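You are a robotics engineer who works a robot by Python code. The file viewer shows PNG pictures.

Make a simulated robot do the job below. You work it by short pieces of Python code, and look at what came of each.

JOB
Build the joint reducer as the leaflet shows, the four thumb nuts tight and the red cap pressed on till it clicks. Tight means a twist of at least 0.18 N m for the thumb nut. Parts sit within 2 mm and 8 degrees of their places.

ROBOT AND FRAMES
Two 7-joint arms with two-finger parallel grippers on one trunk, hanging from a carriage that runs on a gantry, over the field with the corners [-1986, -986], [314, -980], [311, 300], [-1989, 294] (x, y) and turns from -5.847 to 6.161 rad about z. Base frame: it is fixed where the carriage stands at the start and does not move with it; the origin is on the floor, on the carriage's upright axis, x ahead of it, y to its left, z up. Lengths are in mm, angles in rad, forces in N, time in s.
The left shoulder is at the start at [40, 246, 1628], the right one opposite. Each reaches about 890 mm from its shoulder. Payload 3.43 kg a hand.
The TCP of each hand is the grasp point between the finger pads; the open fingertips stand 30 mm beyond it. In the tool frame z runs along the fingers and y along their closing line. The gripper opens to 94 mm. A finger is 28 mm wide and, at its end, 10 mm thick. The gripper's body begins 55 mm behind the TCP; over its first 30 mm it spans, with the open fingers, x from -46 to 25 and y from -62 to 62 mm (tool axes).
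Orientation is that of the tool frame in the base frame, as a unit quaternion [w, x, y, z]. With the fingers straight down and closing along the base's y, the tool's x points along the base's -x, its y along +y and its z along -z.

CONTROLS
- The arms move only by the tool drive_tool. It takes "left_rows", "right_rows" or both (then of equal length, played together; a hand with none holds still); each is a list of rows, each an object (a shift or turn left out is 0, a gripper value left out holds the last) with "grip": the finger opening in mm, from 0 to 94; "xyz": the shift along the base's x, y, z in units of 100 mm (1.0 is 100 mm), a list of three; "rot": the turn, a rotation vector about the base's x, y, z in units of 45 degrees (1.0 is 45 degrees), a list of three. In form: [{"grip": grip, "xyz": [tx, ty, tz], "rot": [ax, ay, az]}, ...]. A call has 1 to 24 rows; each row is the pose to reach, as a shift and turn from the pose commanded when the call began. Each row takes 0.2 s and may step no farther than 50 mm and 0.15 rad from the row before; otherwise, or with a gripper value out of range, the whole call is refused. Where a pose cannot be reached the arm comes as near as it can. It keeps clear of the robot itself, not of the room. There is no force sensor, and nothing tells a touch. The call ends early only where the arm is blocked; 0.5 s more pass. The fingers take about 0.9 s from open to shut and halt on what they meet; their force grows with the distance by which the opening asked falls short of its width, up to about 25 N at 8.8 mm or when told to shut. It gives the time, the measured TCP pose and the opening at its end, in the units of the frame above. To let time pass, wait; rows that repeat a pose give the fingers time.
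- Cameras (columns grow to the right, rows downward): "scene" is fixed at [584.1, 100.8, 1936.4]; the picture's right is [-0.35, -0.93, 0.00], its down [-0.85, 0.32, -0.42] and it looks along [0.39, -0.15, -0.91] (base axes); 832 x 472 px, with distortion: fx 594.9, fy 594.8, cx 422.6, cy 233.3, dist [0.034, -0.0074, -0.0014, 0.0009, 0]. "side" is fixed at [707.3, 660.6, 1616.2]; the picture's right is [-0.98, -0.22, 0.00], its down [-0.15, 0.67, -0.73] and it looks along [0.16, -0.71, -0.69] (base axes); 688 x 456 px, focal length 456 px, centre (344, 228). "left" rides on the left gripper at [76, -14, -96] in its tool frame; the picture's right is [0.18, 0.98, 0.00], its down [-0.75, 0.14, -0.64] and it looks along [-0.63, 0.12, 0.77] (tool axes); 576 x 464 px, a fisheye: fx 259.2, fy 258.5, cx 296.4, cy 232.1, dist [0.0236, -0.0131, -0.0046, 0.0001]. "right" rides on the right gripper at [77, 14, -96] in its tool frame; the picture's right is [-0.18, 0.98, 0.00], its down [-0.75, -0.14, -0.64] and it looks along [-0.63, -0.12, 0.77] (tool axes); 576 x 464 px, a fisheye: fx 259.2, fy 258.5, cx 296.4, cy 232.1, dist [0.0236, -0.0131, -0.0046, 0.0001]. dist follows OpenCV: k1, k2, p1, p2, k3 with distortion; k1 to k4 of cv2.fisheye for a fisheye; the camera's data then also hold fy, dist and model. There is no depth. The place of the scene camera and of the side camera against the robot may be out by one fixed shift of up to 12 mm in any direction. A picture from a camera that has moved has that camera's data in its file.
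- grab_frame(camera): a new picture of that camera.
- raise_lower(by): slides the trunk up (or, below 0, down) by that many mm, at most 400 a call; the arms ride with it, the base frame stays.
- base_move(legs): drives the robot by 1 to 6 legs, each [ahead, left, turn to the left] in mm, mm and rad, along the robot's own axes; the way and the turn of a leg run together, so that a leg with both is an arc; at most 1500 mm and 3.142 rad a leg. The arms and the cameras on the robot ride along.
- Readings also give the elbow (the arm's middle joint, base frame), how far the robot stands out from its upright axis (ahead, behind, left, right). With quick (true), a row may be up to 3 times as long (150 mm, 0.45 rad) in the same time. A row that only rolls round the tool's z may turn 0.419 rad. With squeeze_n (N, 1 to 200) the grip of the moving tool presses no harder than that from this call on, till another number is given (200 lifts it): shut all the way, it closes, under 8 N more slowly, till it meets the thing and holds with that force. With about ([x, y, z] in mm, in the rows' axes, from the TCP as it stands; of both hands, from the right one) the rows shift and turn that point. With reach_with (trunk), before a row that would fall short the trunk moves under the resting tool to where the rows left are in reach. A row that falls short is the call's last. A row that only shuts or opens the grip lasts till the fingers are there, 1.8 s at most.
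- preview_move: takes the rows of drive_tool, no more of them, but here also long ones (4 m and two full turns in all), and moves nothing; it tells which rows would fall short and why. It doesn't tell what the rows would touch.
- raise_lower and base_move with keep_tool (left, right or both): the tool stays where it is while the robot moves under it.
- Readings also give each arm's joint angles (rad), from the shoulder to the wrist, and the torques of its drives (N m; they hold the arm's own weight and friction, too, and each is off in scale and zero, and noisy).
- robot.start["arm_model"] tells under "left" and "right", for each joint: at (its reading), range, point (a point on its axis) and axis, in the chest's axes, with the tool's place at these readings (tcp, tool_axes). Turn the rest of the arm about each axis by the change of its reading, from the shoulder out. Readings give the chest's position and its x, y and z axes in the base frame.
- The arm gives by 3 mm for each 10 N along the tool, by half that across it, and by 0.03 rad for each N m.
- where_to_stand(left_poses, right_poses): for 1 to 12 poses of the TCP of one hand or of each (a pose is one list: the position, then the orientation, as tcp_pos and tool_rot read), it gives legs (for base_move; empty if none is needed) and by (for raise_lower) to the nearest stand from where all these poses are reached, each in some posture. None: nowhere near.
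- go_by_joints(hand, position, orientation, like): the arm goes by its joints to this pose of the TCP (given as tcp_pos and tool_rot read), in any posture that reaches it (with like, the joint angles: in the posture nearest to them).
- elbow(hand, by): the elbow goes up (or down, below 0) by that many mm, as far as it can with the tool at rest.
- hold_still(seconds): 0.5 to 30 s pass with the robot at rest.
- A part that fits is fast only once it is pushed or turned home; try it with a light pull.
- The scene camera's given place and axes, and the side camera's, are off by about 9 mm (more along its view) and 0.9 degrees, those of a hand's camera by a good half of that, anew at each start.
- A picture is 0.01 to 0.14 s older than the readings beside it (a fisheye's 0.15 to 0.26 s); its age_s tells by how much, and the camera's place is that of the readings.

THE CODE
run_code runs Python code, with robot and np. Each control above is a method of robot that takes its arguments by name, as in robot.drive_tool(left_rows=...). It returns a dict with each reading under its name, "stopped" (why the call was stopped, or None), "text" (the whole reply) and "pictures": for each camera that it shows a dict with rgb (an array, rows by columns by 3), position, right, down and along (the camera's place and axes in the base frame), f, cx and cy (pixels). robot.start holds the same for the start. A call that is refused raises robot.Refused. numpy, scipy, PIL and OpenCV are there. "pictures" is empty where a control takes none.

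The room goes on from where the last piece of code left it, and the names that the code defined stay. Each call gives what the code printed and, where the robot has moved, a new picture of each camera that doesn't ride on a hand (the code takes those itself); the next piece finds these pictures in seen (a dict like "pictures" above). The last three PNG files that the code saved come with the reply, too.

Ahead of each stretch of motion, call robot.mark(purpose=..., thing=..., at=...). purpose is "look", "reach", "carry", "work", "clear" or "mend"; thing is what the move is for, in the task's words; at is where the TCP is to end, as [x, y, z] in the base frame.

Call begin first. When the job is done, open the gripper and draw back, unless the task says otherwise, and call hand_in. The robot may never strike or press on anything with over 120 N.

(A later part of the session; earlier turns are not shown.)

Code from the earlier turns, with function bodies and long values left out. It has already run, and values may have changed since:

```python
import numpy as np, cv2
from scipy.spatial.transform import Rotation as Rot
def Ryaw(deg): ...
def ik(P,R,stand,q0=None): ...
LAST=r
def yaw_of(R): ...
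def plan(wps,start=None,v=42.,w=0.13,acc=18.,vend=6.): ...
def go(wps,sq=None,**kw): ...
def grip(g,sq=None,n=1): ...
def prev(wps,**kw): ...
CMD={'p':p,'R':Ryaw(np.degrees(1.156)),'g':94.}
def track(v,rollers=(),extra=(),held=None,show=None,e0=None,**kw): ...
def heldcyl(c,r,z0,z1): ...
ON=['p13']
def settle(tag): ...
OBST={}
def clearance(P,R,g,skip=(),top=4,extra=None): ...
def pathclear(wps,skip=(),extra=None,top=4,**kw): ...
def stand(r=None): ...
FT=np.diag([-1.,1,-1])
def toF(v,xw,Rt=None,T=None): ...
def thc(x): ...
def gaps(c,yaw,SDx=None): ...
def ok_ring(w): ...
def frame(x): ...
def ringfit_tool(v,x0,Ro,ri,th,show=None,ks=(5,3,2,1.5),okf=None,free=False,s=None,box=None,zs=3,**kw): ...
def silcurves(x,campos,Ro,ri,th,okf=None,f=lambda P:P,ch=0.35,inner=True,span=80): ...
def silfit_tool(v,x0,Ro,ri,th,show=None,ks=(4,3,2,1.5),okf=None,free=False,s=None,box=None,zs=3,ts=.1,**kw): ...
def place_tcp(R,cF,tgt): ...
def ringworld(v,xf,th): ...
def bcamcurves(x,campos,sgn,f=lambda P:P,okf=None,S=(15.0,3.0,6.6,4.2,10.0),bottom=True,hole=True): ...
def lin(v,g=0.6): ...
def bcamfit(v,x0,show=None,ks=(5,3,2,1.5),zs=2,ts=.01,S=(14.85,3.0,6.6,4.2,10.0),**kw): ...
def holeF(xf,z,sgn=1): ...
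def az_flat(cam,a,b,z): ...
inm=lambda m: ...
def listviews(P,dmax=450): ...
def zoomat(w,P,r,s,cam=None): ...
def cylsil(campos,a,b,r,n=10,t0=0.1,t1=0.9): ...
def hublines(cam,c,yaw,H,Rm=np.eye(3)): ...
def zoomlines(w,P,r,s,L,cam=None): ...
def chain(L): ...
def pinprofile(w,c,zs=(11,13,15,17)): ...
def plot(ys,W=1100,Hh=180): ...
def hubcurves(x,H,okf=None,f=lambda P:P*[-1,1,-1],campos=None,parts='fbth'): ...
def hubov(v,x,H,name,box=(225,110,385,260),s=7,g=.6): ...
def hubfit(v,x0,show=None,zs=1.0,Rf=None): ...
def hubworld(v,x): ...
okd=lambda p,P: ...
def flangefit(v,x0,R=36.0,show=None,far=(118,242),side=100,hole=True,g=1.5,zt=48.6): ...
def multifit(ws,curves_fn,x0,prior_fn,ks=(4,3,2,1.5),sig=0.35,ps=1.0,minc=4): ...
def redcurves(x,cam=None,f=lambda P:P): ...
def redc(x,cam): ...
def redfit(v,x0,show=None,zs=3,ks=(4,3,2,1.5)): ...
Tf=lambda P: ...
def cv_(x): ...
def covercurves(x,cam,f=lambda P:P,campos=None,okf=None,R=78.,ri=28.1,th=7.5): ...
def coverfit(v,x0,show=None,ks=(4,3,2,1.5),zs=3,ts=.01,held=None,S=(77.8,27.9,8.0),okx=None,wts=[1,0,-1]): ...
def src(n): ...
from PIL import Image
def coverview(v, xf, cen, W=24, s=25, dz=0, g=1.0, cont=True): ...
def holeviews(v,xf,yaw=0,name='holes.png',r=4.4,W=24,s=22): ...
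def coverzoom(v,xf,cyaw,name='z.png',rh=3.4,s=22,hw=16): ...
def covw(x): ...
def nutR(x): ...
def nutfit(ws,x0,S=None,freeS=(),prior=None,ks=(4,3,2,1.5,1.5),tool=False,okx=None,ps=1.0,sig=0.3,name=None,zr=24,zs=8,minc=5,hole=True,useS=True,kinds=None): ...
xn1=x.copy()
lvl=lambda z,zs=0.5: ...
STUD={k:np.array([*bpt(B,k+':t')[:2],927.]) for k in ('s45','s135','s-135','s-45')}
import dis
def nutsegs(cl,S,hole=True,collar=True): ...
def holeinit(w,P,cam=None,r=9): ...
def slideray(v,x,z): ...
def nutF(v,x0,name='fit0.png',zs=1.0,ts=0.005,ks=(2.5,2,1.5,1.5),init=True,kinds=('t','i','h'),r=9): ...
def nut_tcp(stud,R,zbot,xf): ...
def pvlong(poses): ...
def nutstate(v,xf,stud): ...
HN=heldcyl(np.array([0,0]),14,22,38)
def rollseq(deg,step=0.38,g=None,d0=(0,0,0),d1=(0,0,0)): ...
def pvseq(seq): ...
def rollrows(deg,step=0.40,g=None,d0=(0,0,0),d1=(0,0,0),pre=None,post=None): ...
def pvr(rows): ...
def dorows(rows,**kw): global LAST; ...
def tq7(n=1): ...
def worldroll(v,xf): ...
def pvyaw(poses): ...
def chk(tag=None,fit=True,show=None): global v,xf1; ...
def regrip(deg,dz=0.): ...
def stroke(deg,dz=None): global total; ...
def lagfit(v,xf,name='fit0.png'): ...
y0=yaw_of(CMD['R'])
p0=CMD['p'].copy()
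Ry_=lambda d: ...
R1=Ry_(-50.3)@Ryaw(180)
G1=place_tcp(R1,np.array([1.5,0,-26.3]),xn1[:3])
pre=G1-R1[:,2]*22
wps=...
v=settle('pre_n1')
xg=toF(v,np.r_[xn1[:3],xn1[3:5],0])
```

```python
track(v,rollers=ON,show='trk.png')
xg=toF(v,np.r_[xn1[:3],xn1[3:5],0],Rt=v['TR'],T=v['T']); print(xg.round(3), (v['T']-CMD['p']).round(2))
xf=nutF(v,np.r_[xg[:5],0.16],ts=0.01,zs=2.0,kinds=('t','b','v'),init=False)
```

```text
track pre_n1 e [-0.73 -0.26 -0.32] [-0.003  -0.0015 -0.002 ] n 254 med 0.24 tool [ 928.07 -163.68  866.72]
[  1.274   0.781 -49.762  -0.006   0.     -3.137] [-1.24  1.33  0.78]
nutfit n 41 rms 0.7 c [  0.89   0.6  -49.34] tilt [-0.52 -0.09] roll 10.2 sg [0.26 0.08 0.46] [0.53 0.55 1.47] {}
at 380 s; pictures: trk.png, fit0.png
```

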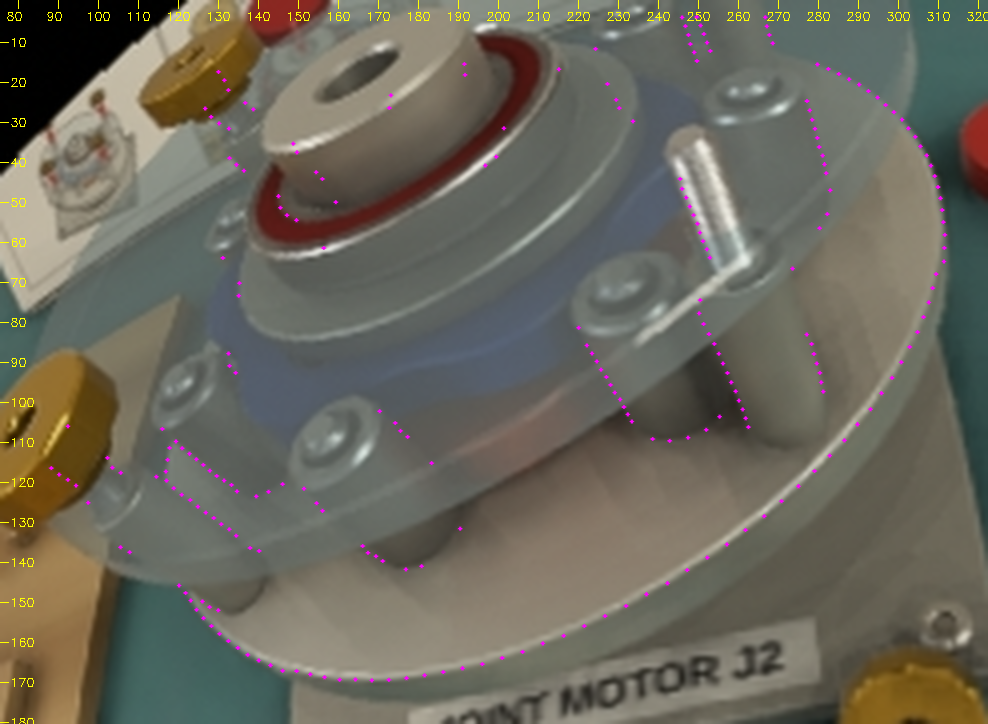

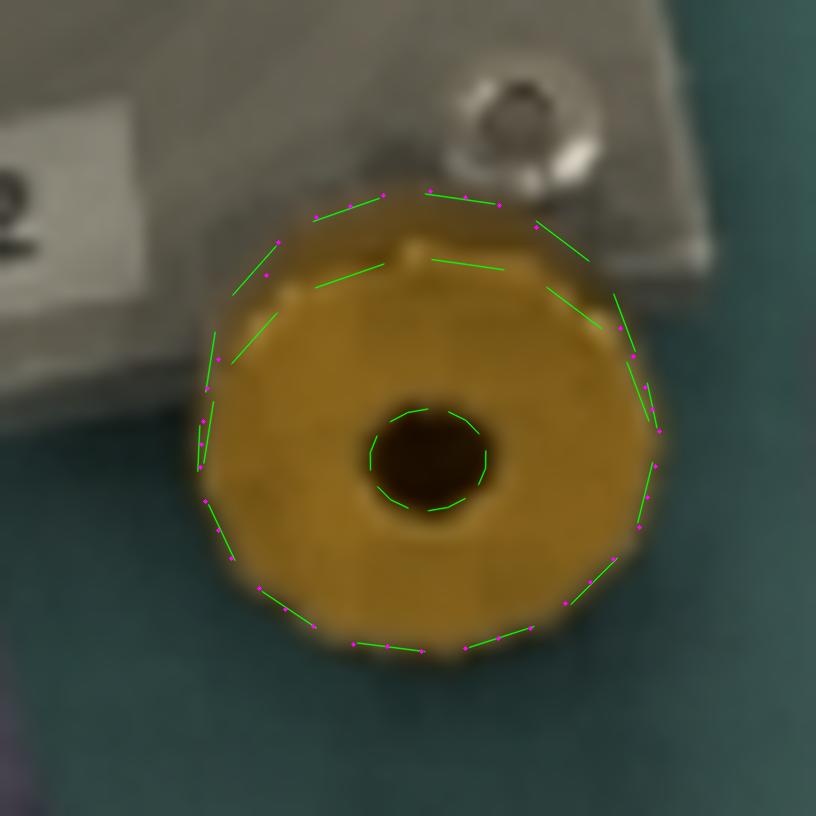

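```python
dF=np.array([1.05,0.7,-49.5])-[1.5,0,-26.3]; dw=CMD['R']@FT@dF; print(dw)
r=go([dict(p=CMD['p']+dw,R=CMD['R'],g=34,v=9)])
v=settle('at_n1')
track(v,rollers=ON)
xg=toF(v,np.r_[xn1[:3],xn1[3:5],0],Rt=v['TR'],T=v['T']); print(xg.round(3), (v['T']-CMD['p']).round(2))
xf=nutF(v,np.r_[xg[:5],0.17],ts=0.01,zs=2.0,kinds=('t','b','v'),init=False)
```

```text
[ 18.13751519  -0.7        -14.47318357]
[3 rows] t 380.6 tcp [ 946.9 -164.3  851.1] err [-0.5  1.4 -0.4] rerr [-0.002 -0.002  0.004] gap 34.5 q [-0.09  1.65 -1.08  2.02 -0.81 -1.17  0.48] tq [2.34, 17.95, 2.2, 2.04, -0.24, -0.62, 0.03] chest 1296.3 
look at_n1 150 n 4 of 5 tcp [ 947.89 -165.31  850.68] err [ 0.45  0.4  -0.79] [-0.0019  0.0014  0.001 ]
track at_n1 e [-1.41  0.19  0.61] [-0.0022 -0.0019 -0.0016] n 233 med 0.23 tool [ 946.48 -165.12  851.29]
[  1.216  -0.196 -25.724   0.002  -0.001   3.141] [-0.96  0.59 -0.17]
nutfit n 44 rms 0.82 c [  0.76  -0.19 -25.13] tilt [ 0.01 -0.42] roll 8.3 sg [0.22 0.08 0.35] [0.53 0.54 1.29] {}
at 381 s; pictures: scene, side, fit0.png
```

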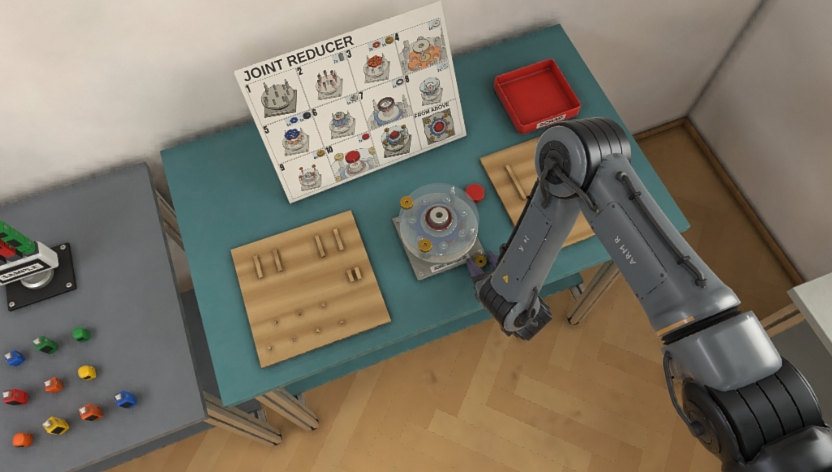

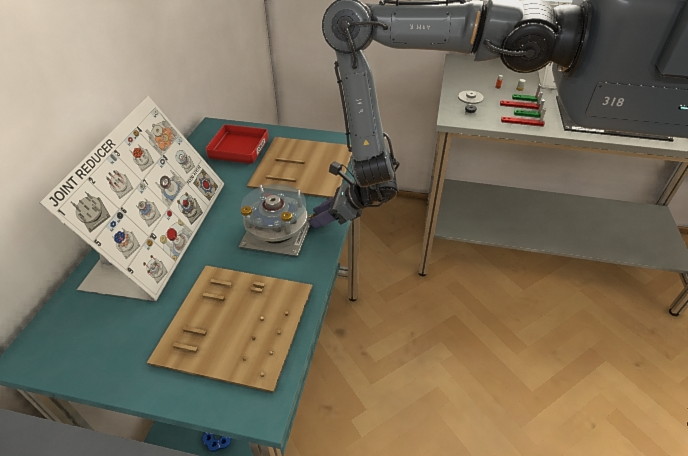

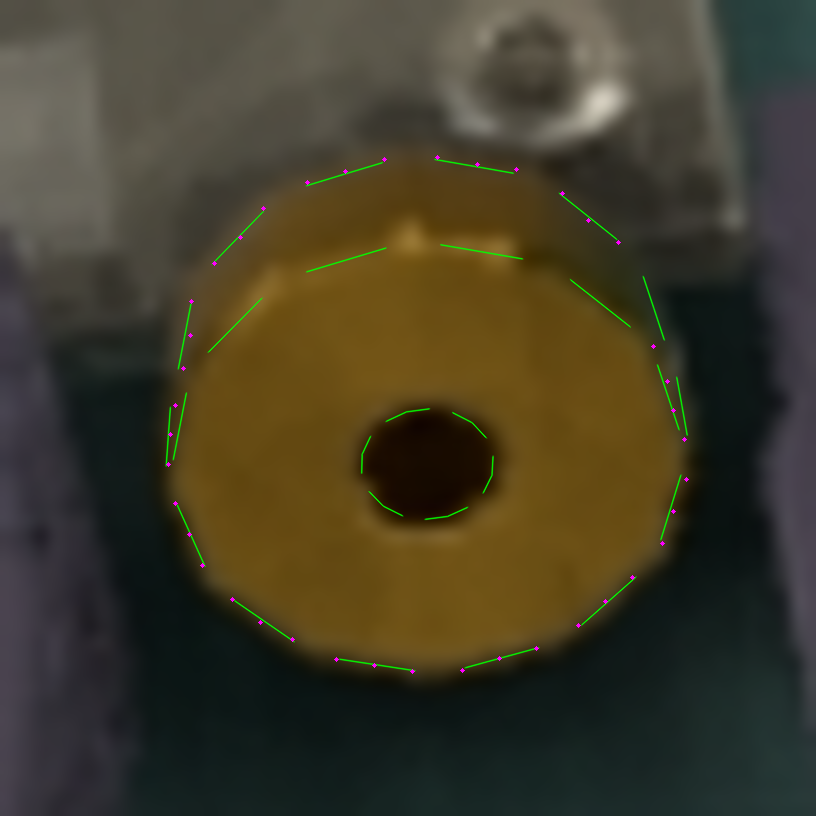

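```python
r=grip(0,200)
v=settle('held_n1')
xf=nutF(v,np.r_[1.0,0,-25.4,0,0,0.1],ts=0.02,zs=1.0,kinds=('t','b','v'),init=False)
ST='s-135'; p0=CMD['p'].copy(); R0=CMD['R'].copy()
def pvpath(poses):
    """poses: (P,R) list; rotation vectors unwrapped about z by continuity"""
    rows=[]; prevv=np.zeros(3)
    for P,R in poses:
        rv_=Rot.from_matrix(R@CMD['R'].T).as_rotvec(); a=np.linalg.norm(rv_)
        if a>1e-6: rv_=min([rv_/a*(a+2*np.pi*k) for k in (-2,-1,0,1)],key=lambda t:np.linalg.norm(t-prevv))
        prevv=rv_; rows.append(dict(xyz=[float(t) for t in (np.array(P)-CMD['p'])/100],rot=[float(t) for t in rv_/(np.pi/4)]))
    r=robot.preview_move(right_rows=rows); print(r['text'][:420]); return r
for Y0 in (360,370,380,390):
    tg=nut_tcp(ST,Ryaw(Y0),932,xf)
    print(Y0); pvpath([(p0+[-20,0,40],Ry_(-45)@Ryaw(185)),([945,-162,965],Ry_(-15)@Ryaw(250)),(tg+[-20,0,20],Ryaw(320)),(tg,Ryaw(Y0)),(tg-[0,0,17],Ryaw(Y0))])
```

```text
[1 rows] t 381.9 tcp [ 946.8 -164.2  851.2] err [-0.6  1.5 -0.3] rerr [-0.004 -0.002  0.003] gap 24.8 q [-0.09  1.65 -1.08  2.02 -0.81 -1.17  0.48] tq [2.85, 17.46, 2.24, 1.81, -0.28, -0.69, 0.12] chest 1296.3 
look held_n1 151 n 4 of 5 tcp [ 947.9  -165.28  850.68] err [ 0.46  0.42 -0.79] [-0.0017  0.0013  0.001 ]
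nutfit n 25 rms 0.45 c [  0.67  -0.1  -25.12] tilt [ 0.26 -0.44] roll 9.2 sg [0.27 0.14 0.49] [1.07 0.99 1.8 ] {}
360
every row is in reach
370
every row is in reach
380
every row is in reach
390
every row is in reach
at 382 s; pictures: scene, side, fit0.png
```

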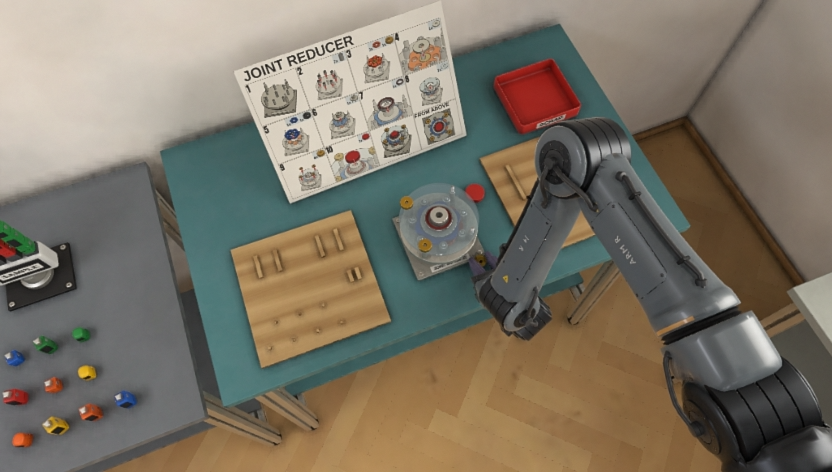

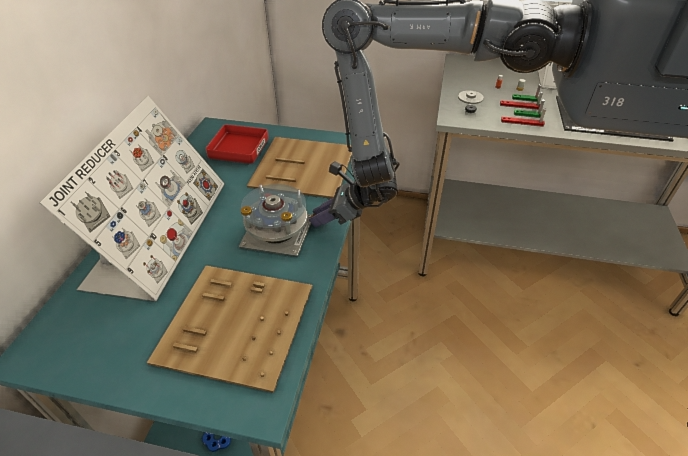

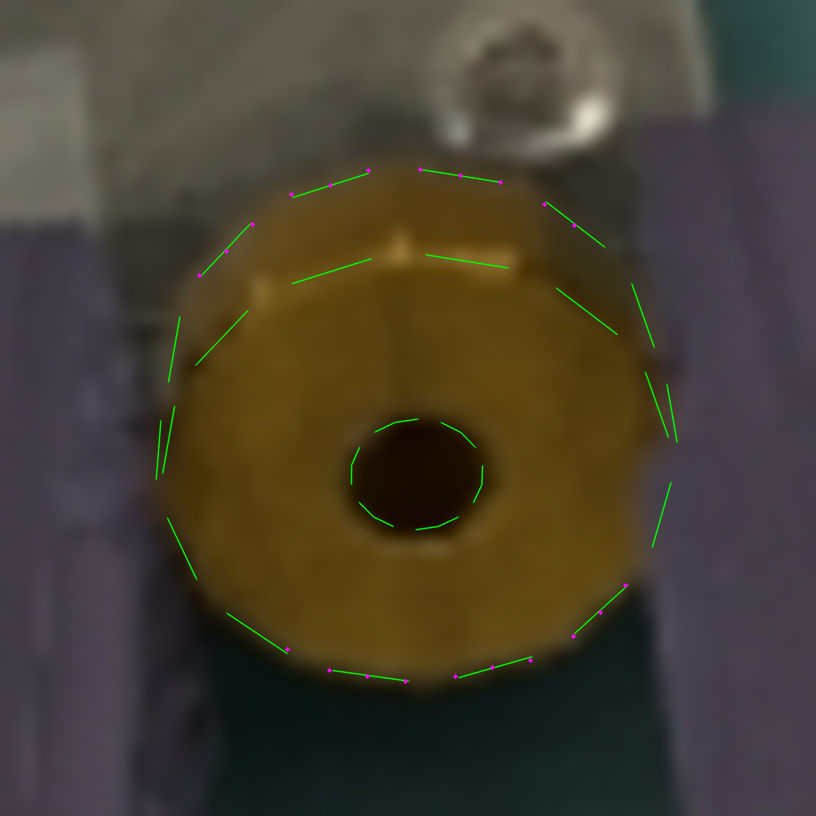

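```python
xf=np.array([0.8,0,-25.3,0,0,np.radians(9)])
Y0=380; tg=nut_tcp(ST,Ryaw(Y0),932,xf)+[1.0,-0.9,-0.3]; lo=tg-[0,0,17]
for end in (-5,-12,-20):
    print(end); pvpath([(p0+[-20,0,40],Ry_(-45)@Ryaw(185)),([945,-162,965],Ry_(-15)@Ryaw(250)),(tg+[-20,0,20],Ryaw(320)),(tg,Ryaw(Y0)),(lo,Ryaw(Y0)),(lo,Ryaw(280)),(lo,Ryaw(180)),(lo,Ryaw(90)),(lo,Ryaw(20)),(lo,Ryaw(end))])
wps=[dict(p=p0+[-16,0,22],R=Ry_(-48)@Ryaw(182),r=12,v=14),dict(p=[930,-163,960],R=Ry_(-20)@Ryaw(245),r=35),dict(p=tg+[-18,0,22],R=Ryaw(335),r=14),dict(p=tg,R=Ryaw(Y0),v=14)]
sq_=plan(wps,w=0.148); print(len(sq_)); prev(wps,w=0.148)
ex=heldcyl(np.array([0.,0.]),13,25,39.5)
print(pathclear(wps,skip=('n1',),extra=ex,top=6))
```

```text
-5
right hand would fall short: row 7, 8, 9, 10 (row 7: joint 1 at its end (1 is at the shoulder); short by 2.0 mm and 1.326 rad; another posture of the arm reaches the last pose; with reach_with the robot looks for a place from which the rows are in reach)
-12
right hand would fall short: row 7, 8, 9, 10 (row 7: joint 1 at its end (1 is at the shoulder); short by 2.0 mm and 1.326 rad; another posture of the arm reaches the last pose; with reach_with the robot looks for a place from which the rows are in reach)
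-20
right hand would fall short: row 7, 8, 9, 10 (row 7: joint 1 at its end (1 is at the shoulder); short by 2.0 mm and 1.326 rad; another posture of the arm reaches the last pose; with reach_with the robot looks for a place from which the rows are in reach)
100
100 rows: every row is in reach
[(-3.8, 0, 'held', 'table'), (-0.3, 0, 'held', 'bplate'), (1.4, 0, 'finger', 'table'), (3.5, 0, 'held', 'screw-1-1'), (4.1, 112, 'held', 's-135stud'), (5.3, 44, 'body', 'cover')]
at 382 s; pictures: scene, side
```

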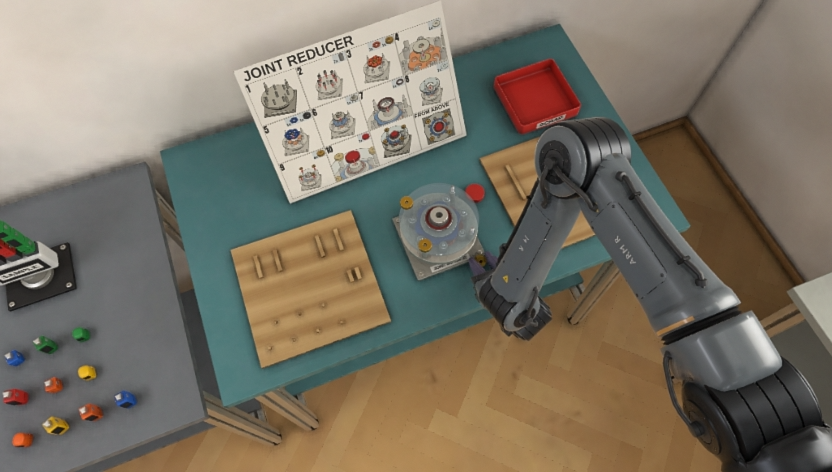

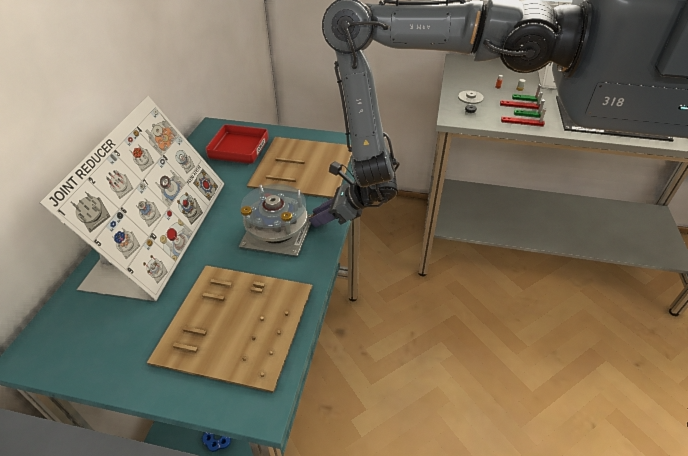

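```python
from scipy.interpolate import PchipInterpolator
def parampath(fn,v=40.,w=0.147,v0=8.,v1=6.,acc=12.,N=600):
    s=np.linspace(0,1,N+1); PR=[fn(t) for t in s]; P=np.array([p[0] for p in PR])
    dl=np.linalg.norm(np.diff(P,axis=0),axis=1); da=np.array([np.linalg.norm(Rot.from_matrix(PR[i+1][1]@PR[i][1].T).as_rotvec()) for i in range(N)])
    L=np.r_[0,np.cumsum(dl)]; vm=np.minimum(v,np.minimum(np.sqrt(v0**2+2*acc*L),np.sqrt(v1**2+2*acc*0.6*(L[-1]-L))))[1:]
    T=np.r_[0,np.cumsum(np.maximum(dl/vm,da/w)+1e-9)]; n=int(np.ceil(T[-1]))
    return [fn(float(np.interp(T[-1]*k/n,T,s))) for k in range(1,n+1)]
def keypath(keys,Rfn):
    """keys: rows of [s, x,y,z, g, angles...]"""
    K=np.array(keys,float); f=PchipInterpolator(K[:,0]/K[-1,0],K[:,1:],axis=0)
    def fn(t):
        a=f(t); return (a[:3],Rfn(*a[4:]),float(np.clip(a[3],0,94)))
    return fn
def seqclear(seq,skip=(),extra=None,top=5,first=0):
    out={}
    for i,(P,R,g) in enumerate(seq):
        if i<first: continue
        for d,part,ob in clearance(P,R,g if g>0 else 25,skip=skip,top=6,extra=extra):
            if (part,ob) not in out or d<out[(part,ob)][0]: out[(part,ob)]=(d,i)
    return sorted([(d,i,k[0],k[1]) for k,(d,i) in out.items()])[:top]
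def seqrows(seq,P0=None,R0=None):
    P0=CMD['p'] if P0 is None else P0; R0=CMD['R'] if R0 is None else R0
    rows=[]; prevv=np.zeros(3)
    for P,R,g in seq:
        rv_=Rot.from_matrix(R@R0.T).as_rotvec(); a=np.linalg.norm(rv_)
        if a>1e-6: rv_=min([rv_/a*(a+2*np.pi*k) for k in (-1,0)],key=lambda t:np.linalg.norm(t-prevv))
        prevv=rv_; rows.append(dict(grip=float(g),xyz=[float(t) for t in (np.array(P)-P0)/100],rot=[float(t) for t in rv_/(np.pi/4)]))
    return rows
TY=lambda tilt,yaw:Ry_(tilt)@Ryaw(yaw)
keys=[[0,*p0,0,-50.3,180],[1.6,*(p0+[-14,0,18]),0,-48,186],[5,926,-164,935,0,-30,225],[9,950,-161,985,0,-8,280],[12.5,tg[0]-6,tg[1],tg[2]+15,0,0,338],[15,*tg,0,0,Y0]]
seq=parampath(keypath(keys,TY)); print(len(seq)); print(seqclear(seq,skip=('n1',),extra=ex,top=7))
print(np.round([s_[0] for s_ in seq]).tolist())
rows=seqrows(seq); pvr(rows[::2]+[rows[-1]])
```

```text
26
[(0.9, 0, 'held', 'table'), (3.5, 24, 'held', 's-135stud'), (7.2, 0, 'body', 'cover'), (8.2, 25, 'held', 'cover'), (9.9, 0, 'finger', 'table'), (13.4, 24, 'finger', 's-135stud'), (13.5, 25, 'finger', 'cover')]
[[938.0, -166.0, 861.0], [931.0, -166.0, 879.0], [929.0, -165.0, 893.0], [928.0, -165.0, 906.0], [927.0, -165.0, 918.0], [926.0, -164.0, 929.0], [926.0, -164.0, 938.0], [928.0, -163.0, 948.0], [931.0, -163.0, 958.0], [934.0, -162.0, 967.0], [939.0, -162.0, 974.0], [943.0, -161.0, 980.0], [947.0, -161.0, 984.0], [951.0, -161.0, 985.0], [954.0, -162.0, 984.0], [957.0, -163.0, 983.0], [961.0, -164.0, 981.0], [964.0, -165.0, 979.0], [967.0, -167.0, 977.0], [969.0, -167.0, 975.0], [971.0, -168.0, 972.0], [973.0, -168.0, 970.0], [974.0, -168.0, 967.0], [975.0, -168.0, 964.0], [976.0, -168.0, 961.0], [977.0, -168.0, 957.0]]
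14 every row is in reach
at 382 s; pictures: scene, side
```

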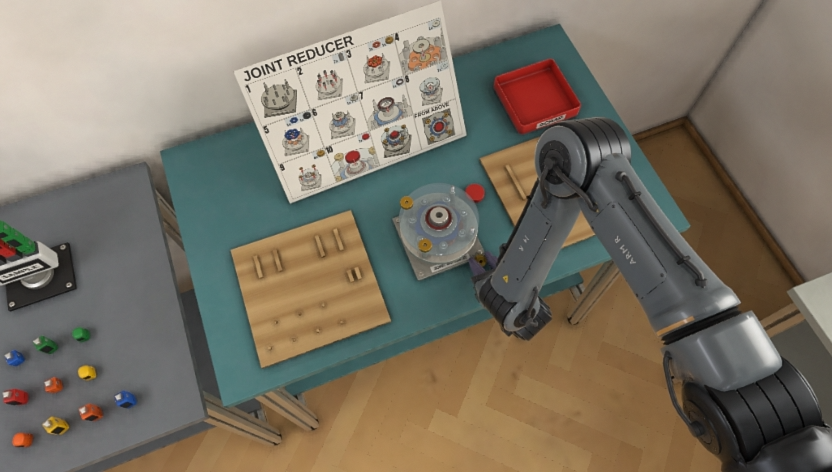

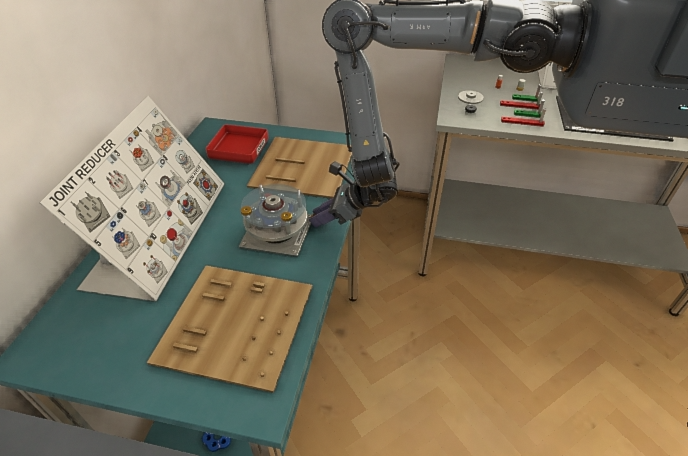

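```python
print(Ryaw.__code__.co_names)
R0=np.diag([-1.,1.,-1.]); print(Ryaw(90).round(3), np.abs(Ry_(-50.3)@Ryaw(180)-CMD['R']).max())
import types
def gnames(c):
    s=set(i.argval for i in dis.get_instructions(c) if i.opname in('LOAD_GLOBAL','LOAD_NAME'))
    for k in c.co_consts:
        if isinstance(k,types.CodeType): s|=gnames(k)
    return s
use=['plan','go','grip','play','report','prev','settle','look','track','clearance','pathclear','gparts','ik','fk','stand','low_pose','Rtilt','Ryaw','yaw_of','torows','toolpose','tview','camof','corr','okmask','handmask','detect','dres','base_cyls','bpt','edges','trunk','base_to','arc_leg','toF','place_tcp','track_low','under_pose','sd_leaf','heldcyl','onzt','efit','redfit','multifit','hold','avg']
G={}
for n in use:
    for g_ in gnames(globals()[n].__code__):
        if g_ in globals() and not callable(globals()[g_]) and not isinstance(globals()[g_],types.ModuleType): G.setdefault(g_,[]).append(n)
print(G)
```

```text
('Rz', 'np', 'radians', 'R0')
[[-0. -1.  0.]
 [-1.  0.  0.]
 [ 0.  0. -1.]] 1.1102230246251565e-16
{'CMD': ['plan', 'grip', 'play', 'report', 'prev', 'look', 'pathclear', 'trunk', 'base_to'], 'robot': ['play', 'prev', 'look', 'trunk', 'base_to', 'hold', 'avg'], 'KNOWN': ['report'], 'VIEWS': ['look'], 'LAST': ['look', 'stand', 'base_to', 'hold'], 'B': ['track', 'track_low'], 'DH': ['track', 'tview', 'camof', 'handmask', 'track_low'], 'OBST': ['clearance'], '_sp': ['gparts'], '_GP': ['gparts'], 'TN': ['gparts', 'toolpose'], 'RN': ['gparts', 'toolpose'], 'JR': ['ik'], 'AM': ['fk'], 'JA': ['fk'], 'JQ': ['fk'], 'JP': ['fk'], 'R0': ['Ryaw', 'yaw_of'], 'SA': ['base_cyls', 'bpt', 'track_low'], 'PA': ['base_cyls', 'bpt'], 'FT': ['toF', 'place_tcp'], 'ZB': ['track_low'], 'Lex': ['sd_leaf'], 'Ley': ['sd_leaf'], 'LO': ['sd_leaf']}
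at 382 s; pictures: none, as the robot has not moved
```

```python
def mk(Y0):
    tg=nut_tcp(ST,Ryaw(Y0),932,xf)+[1.0,-0.9,-0.3]
    keys=[[0,*p0,0,-50.3,180],[1.6,*(p0+[-14,0,18]),0,-48,186],[5,926,-164,935,0,-30,225],[9,955,-160,988,0,-8,280],[12.5,tg[0]-6,tg[1],tg[2]+15,0,0,338],[15,*tg,0,0,Y0]]
    return tg,parampath(keypath(keys,TY))
for Y0 in (365,372,378,385):
    tg,seq=mk(Y0); lo=tg-[0,0,17]; print(Y0,tg,len(seq))
    pvr(seqrows(seq[1::2]+[seq[-1],(lo,Ryaw(Y0),0)]))
print(seqclear(seq,skip=('n1',),extra=ex,top=7))
tg,seq=mk(370)
for end in (-5,-12,-18,-25):
    print(end); pvr(seqrows(seq[1:18:3]+[(lo,Ryaw(a),0) for a in (300,260,220,180,140,100,60,20,end)]))
```

```text
365 [1004.18333436 -157.66567339  971.        ] 24
14 every row is in reach
372 [1004.19777204 -157.76227815  971.        ] 25
14 every row is in reach
378 [1004.2194449  -157.84316239  971.        ] 26
15 every row is in reach
385 [1004.25524389 -157.9340434   971.        ] 27
15 every row is in reach
[(5.1, 0, 'held', 'table'), (9.7, 0, 'finger', 'table'), (9.8, 26, 'held', 's-135stud'), (13.0, 0, 'held', 'bplate'), (15.3, 0, 'held', 'screw-1-1'), (16.3, 26, 'finger', 's-135stud'), (17.5, 0, 'finger', 'round')]
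-5
15 every row is in reach
-12
15 every row is in reach
-18
15 every row is in reach
-25
15 right hand would fall short: row 15 (row 15: joint 5, 7 at its end (1 is at the shoulder); short by 1.0 mm and 0.087 rad; another posture of the arm reaches the last pose; with reach_with the robot looks for a place from which the rows are in reach)
at 382 s; pictures: scene, side
```

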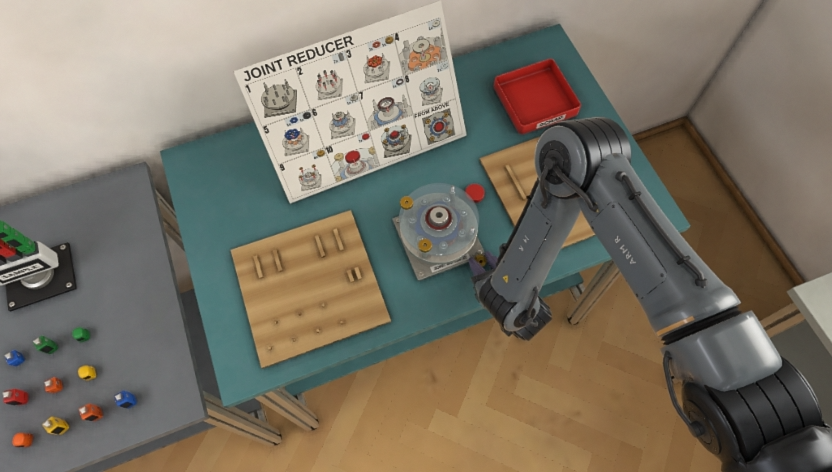

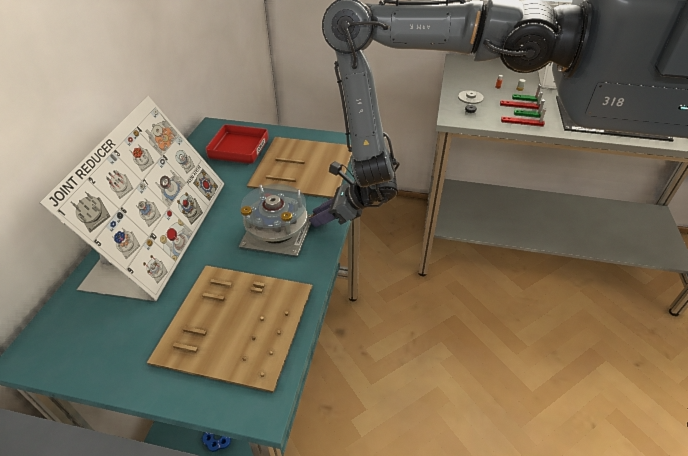

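```python
tg,seq=mk(365)
rows=seqrows(seq); ok=pvr(rows)
if ok:
    robot.mark(purpose='carry',thing='thumb nut',at=[float(a) for a in tg])
    r=dorows(rows)
    print(np.abs(CMD['R']-Ryaw(365)).max(),CMD['p'])
    v=settle('hov_s-135'); track(v,rollers=ON,held=HN,show='trk.png')
    xf1=nutF(v,xf,ts=0.01,init=False,kinds=('t','b','v'),zs=1); bot,ax=nutstate(v,xf,ST); nutstate(v,xf1,ST)
```

```text
24 every row is in reach
[24 rows] t 387.7 tcp [1002.6 -158.4  970. ] err [-1.6 -0.7 -1. ] rerr [ 0.006  0.002 -0.003] gap 24.8 q [-0.48  2.31 -1.25  1.82  0.26  0.4  -2.9 ] tq [5.36, 17.12, -3.18, -3.92, 0.19, -0.01, 0.18] chest 1293.8 
6.661338147750939e-16 [1004.18333436 -157.66567339  971.        ]
look hov_s-135 152 n 4 of 5 tcp [1003.34 -158.28  970.58] err [-0.85 -0.61 -0.42] [ 0.0044 -0.0002 -0.0015]
track hov_s-135 e [0.24 0.84 0.35] [ 0.0003 -0.0012  0.0007] n 143 med 0.23 tool [1003.57 -157.44  970.93]
nutfit n 23 rms 0.61 c [  1.53  -0.   -26.44] tilt [-0.07  0.14] roll 10.0 sg [0.28 0.12 0.46] [0.56 0.55 1.89] {}
nut bottom-stud [  0.44  -0.48 931.63] top z 945.63 tilt [-0.08 -0.27] tool-cmd [-0.61  0.23 -0.07] yaw 5.0
nut bottom-stud [  1.14  -0.44 930.49] top z 944.49 tilt [ 0.06 -0.19] tool-cmd [-0.61  0.23 -0.07] yaw 5.0
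at 388 s; pictures: scene, side, trk.png, fit0.png
```

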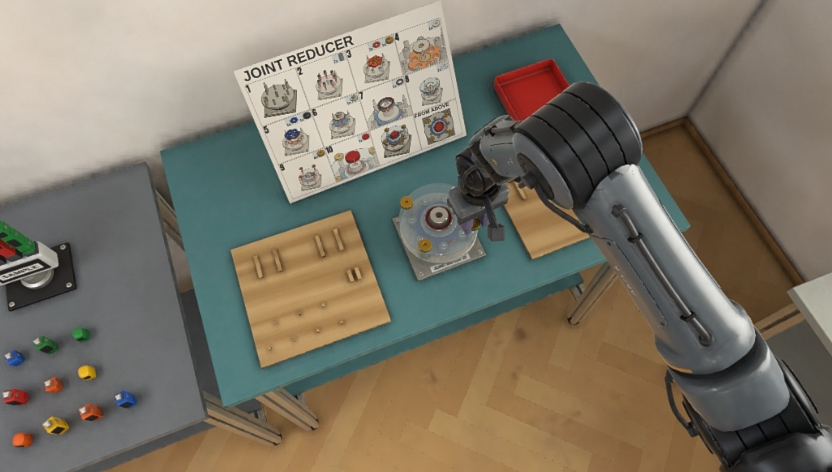

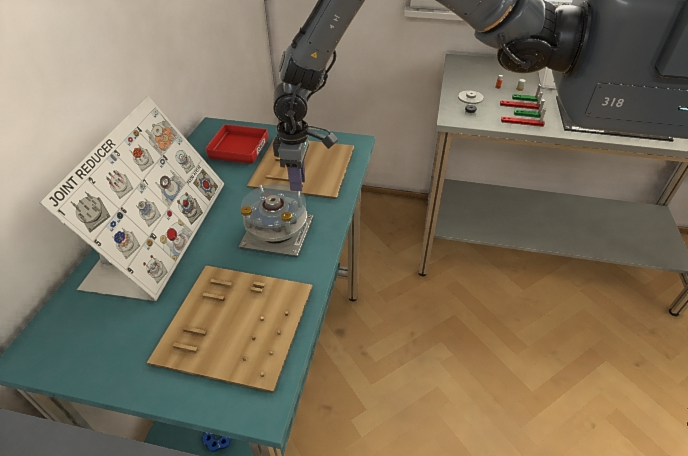

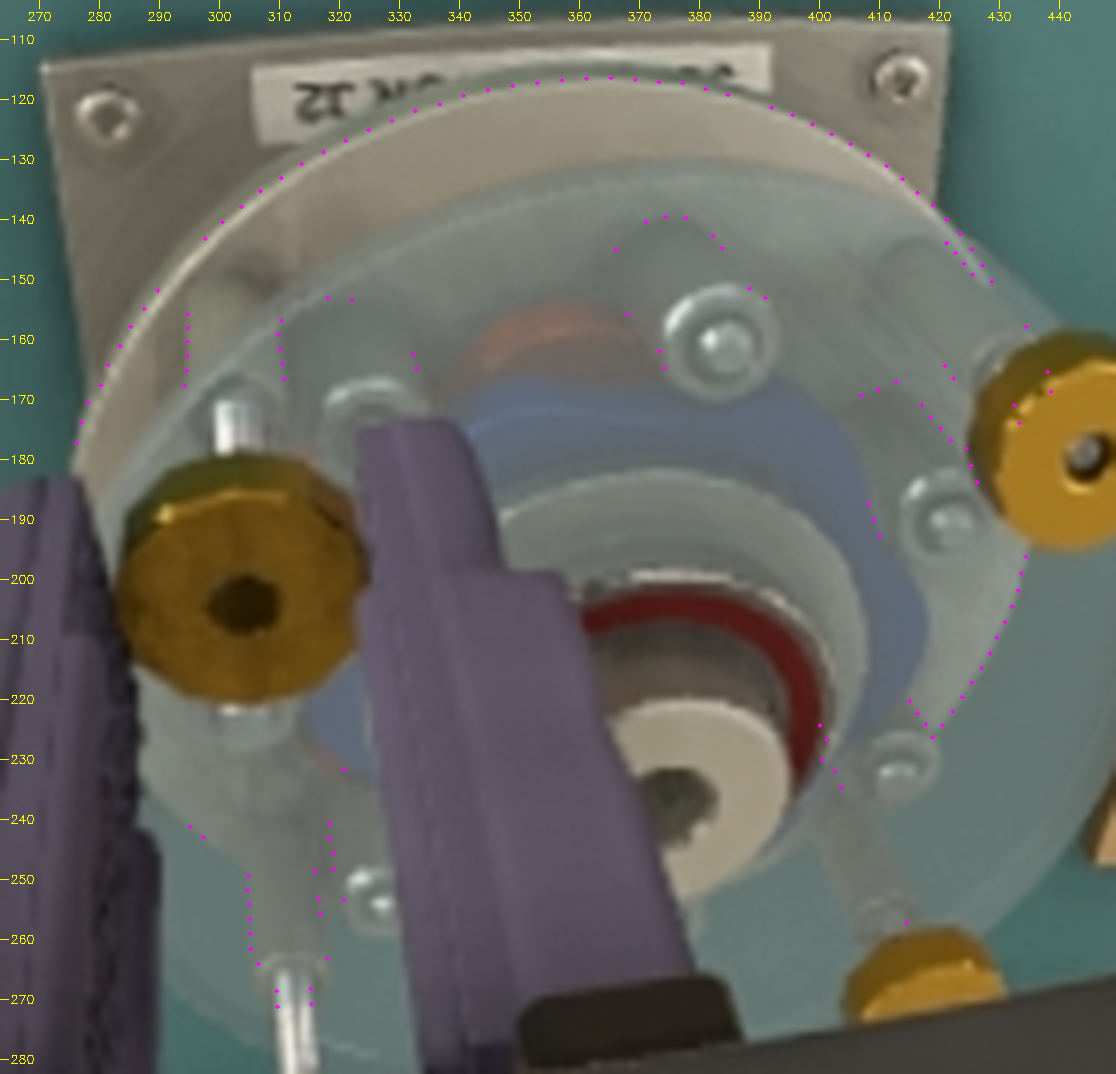

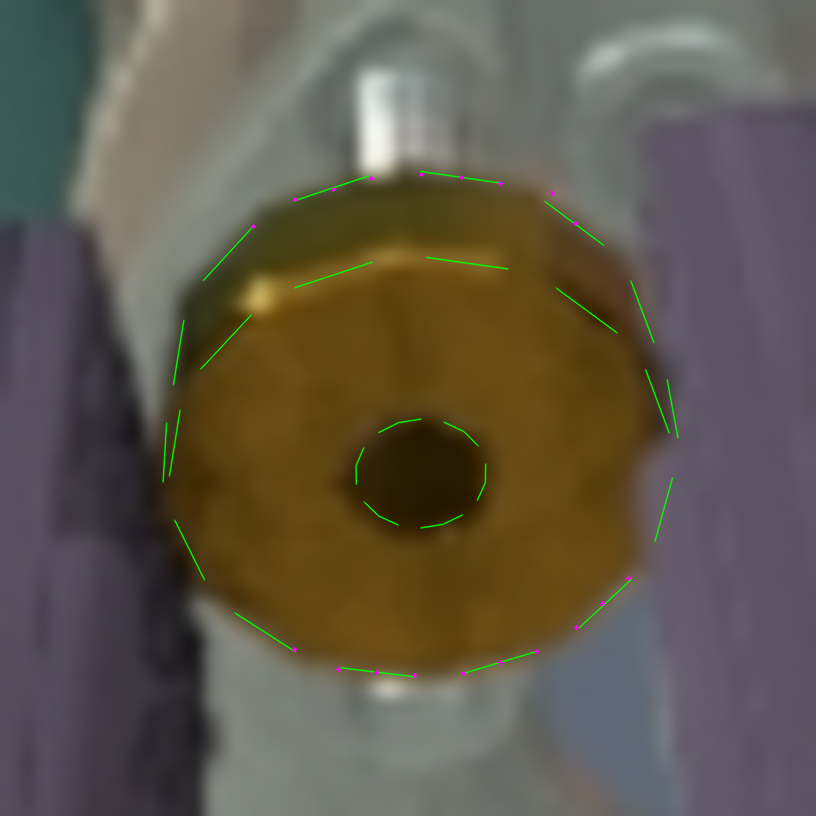

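```python
xf=np.array([1.2,0,-26.0,0,0,np.radians(10)])
bot,ax=nutstate(v,xf,ST); d=STUD[ST]-bot
r=go([dict(p=CMD['p']+[d[0],d[1],-2.5],R=CMD['R'],v=3,r=1),dict(p=CMD['p']+[d[0],d[1],919.0-1.3-bot[2]],R=CMD['R'],v=4)])
bot,ax=chk('in_s-135')
```

```text
nut bottom-stud [  0.84  -0.45 930.93] top z 944.93 tilt [-0.08 -0.27] tool-cmd [-0.61  0.23 -0.07] yaw 5.0
[4 rows] t 389.2 tcp [1002.  -157.8  957. ] err [-1.3 -0.6 -0.8] rerr [ 0.006  0.    -0.001] gap 24.5 q [-0.5   2.28 -1.22  1.8   0.25  0.38 -2.9 ] tq [5.28, 17.09, -3.17, -3.61, 0.34, 0.36, 0.14] chest 1293.8 
look in_s-135 153 n 4 of 5 tcp [1002.27 -156.65  959.3 ] err [-1.07  0.57  1.53] [ 0.0038 -0.0016 -0.0016]
track in_s-135 e [ 0.3   0.1  -0.44] [-0.0006 -0.0009  0.0008] n 131 med 0.2 tool [1002.57 -156.55  958.85]
nutfit n 23 rms 0.5 c [  1.75   0.02 -26.51] tilt [-0.01 -0.01] roll 9.4 sg [0.29 0.11 0.45] [0.17 0.17 1.73] {}
nut bottom-stud [ -0.12   0.38 918.86] top z 932.86 tilt [-0.14 -0.19] tool-cmd [-0.77  0.67  1.09] yaw 5.0
at 390 s; pictures: scene, side, fit0.png
```

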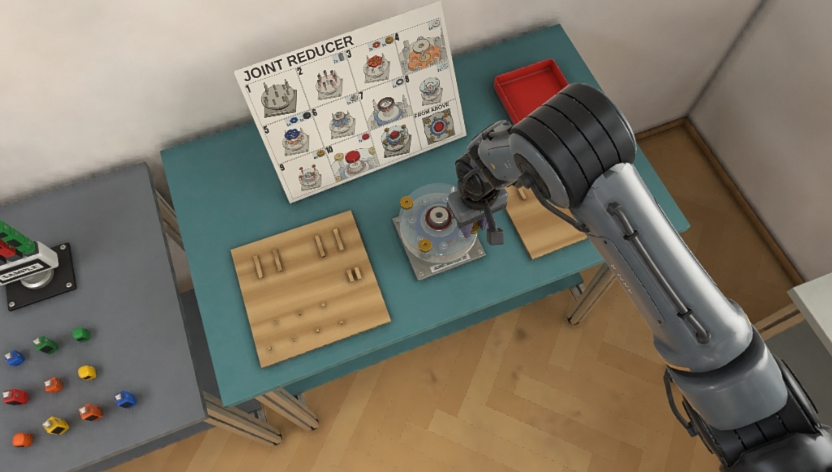

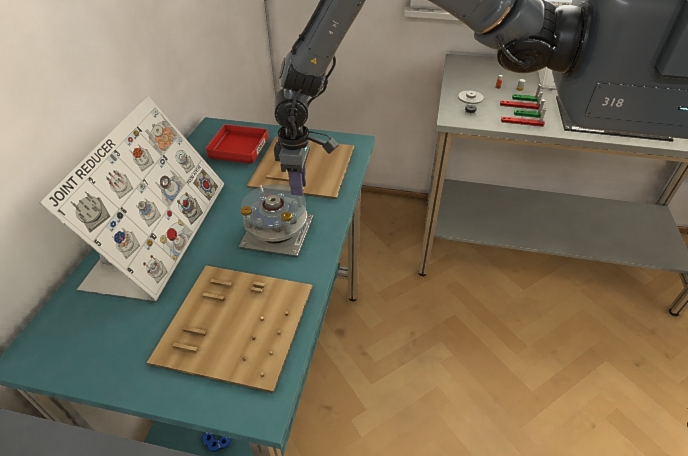

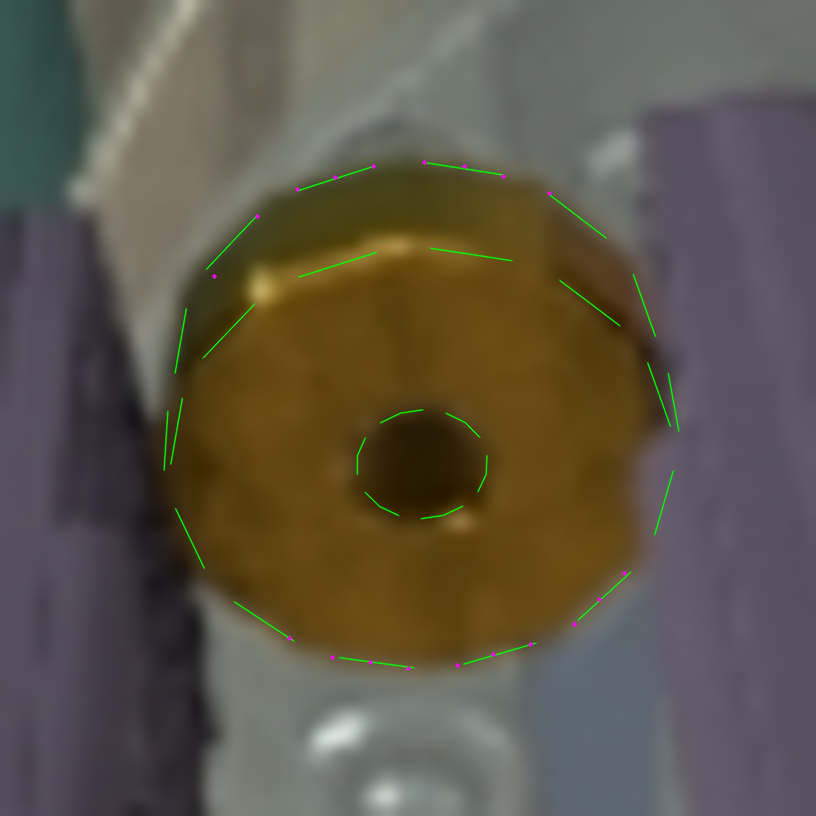

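```python
robot.mark(purpose='work',thing='thumb nut',at=[float(a) for a in CMD['p']])
rows=rollrows(-378,g=0,d0=(1.3,0.0,-0.5)); total=0
if pvr(rows):
    r=dorows(rows); total+=378
    bot,ax=chk('t1_s-135')
    pvr(rollrows(390,g=36,pre=36,post=0,d1=(0,0,-3)))
```

```text
18 every row is in reach
[18 rows] t 393.8 tcp [1001.6 -157.3  956.5] err [-3.  -0.1 -0.8] rerr [0.002 0.004 0.002] gap 24.4 q [ 1.24  2.08 -1.7   1.7  -1.14  0.11  3.  ] tq [-1.36, 7.74, 7.72, -1.98, 0.3, -0.41, 0.08] chest 1296.8 
look t1_s-135 154 n 4 of 5 tcp [1002.62 -155.76  957.28] err [-2.02  1.46  0.02] [0.0015 0.0038 0.0031]
track t1_s-135 e [ 0.16 -0.31  0.55] [-0.0016 -0.0022  0.0002] n 147 med 0.27 tool [1002.78 -156.07  957.84]
nutfit n 21 rms 0.53 c [  1.73  -0.2  -26.57] tilt [-0.   -0.01] roll 6.4 sg [0.34 0.13 0.51] [0.17 0.17 1.93] {}
nut bottom-stud [ -0.09   0.35 917.84] top z 931.84 tilt [0.09 0.  ] tool-cmd [-1.86  1.15  0.57] yaw 347.2
21 every row is in reach
at 394 s; pictures: scene, side, fit0.png
```

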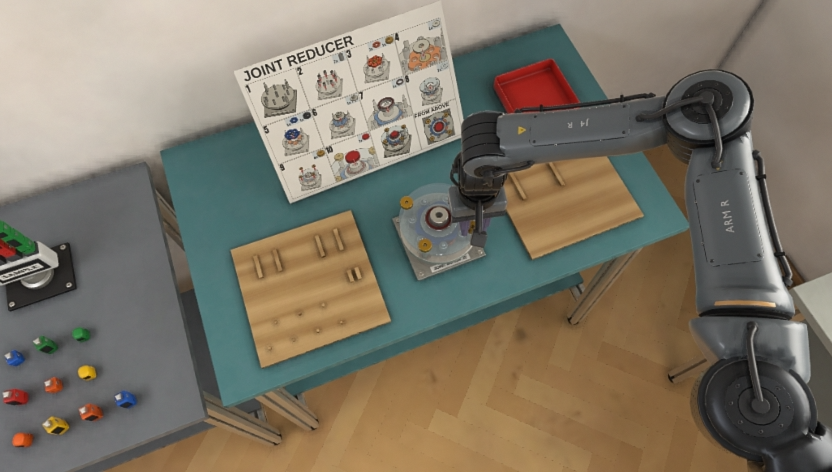

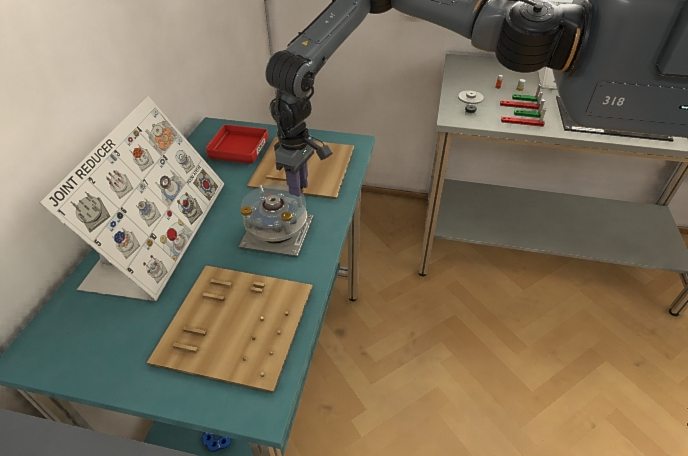

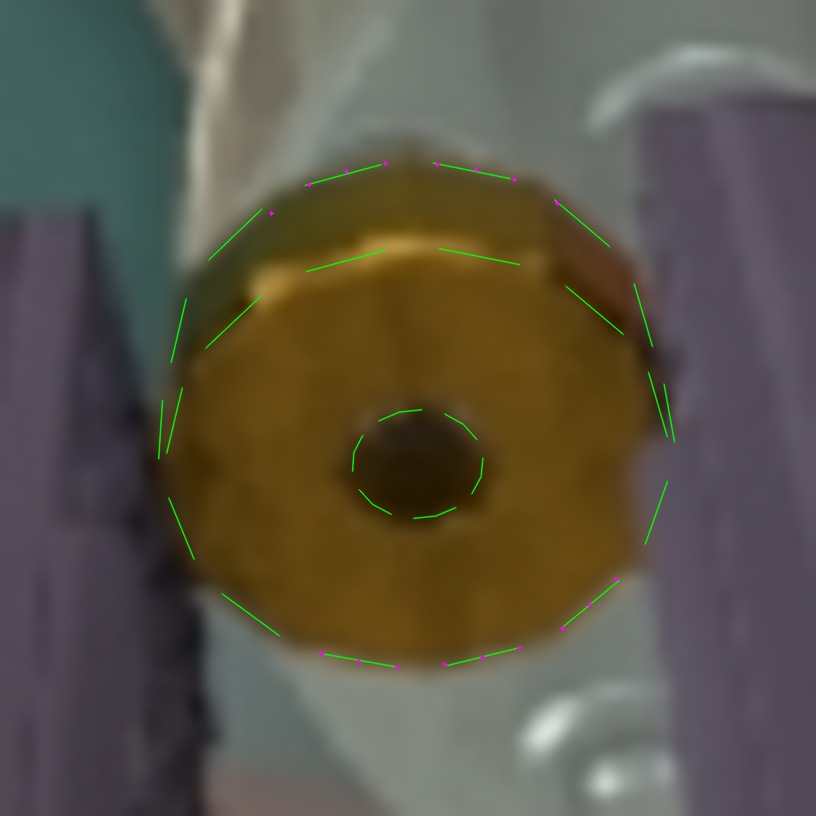

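```python
def free_(): return abs(tq7()-0.1)<0.15 and LAST['right_finger_gap']<24.9
regrip(394,-3.2); stroke(394)
xf=np.array([0.2,0,-22.8,0,0,0])
if free_():
    regrip(390); stroke(390)
if free_():
    regrip(390); stroke(1500-total,-0.8)
print(total,tq7(),LAST['right_finger_gap'])
v=settle('t4_s-135'); track(v,rollers=ON,held=HN); xf=lagfit(v,xf); nutstate(v,xf,ST); print(tq7())
```

```text
21 every row is in reach
[21 rows] t 400.5 tcp [1004.5 -157.5  953.6] err [-0.1 -0.3 -0.5] rerr [-0.     0.002 -0.   ] gap 24.4 q [-0.82  2.34 -1.21  1.77  0.57  0.33 -3.01] tq [6.4, 13.96, -5.3, -2.55, 0.13, 0.06, 0.09] chest 1294.9 
19 every row is in reach
[19 rows] t 405.4 tcp [1003.4 -157.7  953. ] err [-1.2 -0.5  0. ] rerr [ 0.002 -0.     0.001] gap 24.4 q [ 1.26  2.07 -1.72  1.7  -1.13  0.09  3.  ] tq [-0.78, 5.94, 8.02, 0.39, 0.28, 0.49, 0.06] chest 1298.8 
21 every row is in reach
[21 rows] t 411.1 tcp [1003.3 -157.5  953.4] err [-1.3 -0.3  0.4] rerr [ 0.005 -0.003  0.002] gap 24.1 q [-0.7   2.31 -1.2   1.78  0.44  0.34 -3.01] tq [6.63, 15.33, -4.26, -3.78, 0.52, 0.02, 0.07] chest 1297.0 
19 every row is in reach
[19 rows] t 415.6 tcp [1004.  -156.7  950.6] err [-0.6  0.5 -1.3] rerr [ 0.002 -0.004 -0.004] gap 24.5 q [ 1.25  2.07 -1.7   1.7  -1.13  0.1   3.02] tq [-1.26, 6.4, 7.01, -0.28, 0.14, 0.26, 0.12] chest 1295.2 
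21 every row is in reach
[21 rows] t 421.5 tcp [1003.5 -156.7  950.4] err [-1.1  0.5 -1.5] rerr [-0.003  0.004  0.004] gap 24.5 q [-0.7   2.31 -1.2   1.78  0.44  0.35 -3.01] tq [7.17, 15.14, -3.57, -4.51, 0.53, -0.18, 0.08] chest 1295.3 
17 every row is in reach
[17 rows] t 425.3 tcp [1003.4 -155.5  950.6] err [-1.2  1.7 -0.5] rerr [0.002 0.001 0.009] gap 25.0 q [ 0.57  2.08 -1.45  1.76 -0.7   0.28  2.3 ] tq [0.54, 17.13, 4.86, -2.87, 0.13, 0.11, 0.35] chest 1296.3 
1500 0.35 25.0
look t4_s-135 155 n 4 of 5 tcp [1003.57 -156.12  951.08] err [-1.07  1.1  -0.01] [ 0.0033 -0.0009  0.0053]
track t4_s-135 e [ 0.25 -0.1   0.03] [-0.0003  0.0002 -0.0001] n 77 med 0.19 tool [1003.82 -156.22  951.11]
nutfit n 24 rms 0.35 c [  0.62  -0.14 -23.47] tilt [0.   0.02] roll 5.3 sg [0.27 0.1  0.41] [0.17 0.17 1.75] {}
lag 5.3 world roll 14.6
nut bottom-stud [  0.43   0.87 913.65] top z 927.65 tilt [-0.02 -0.16] tool-cmd [-0.82  1.    0.02] yaw 39.3
0.26
at 426 s; pictures: scene, side, fit0.png
```

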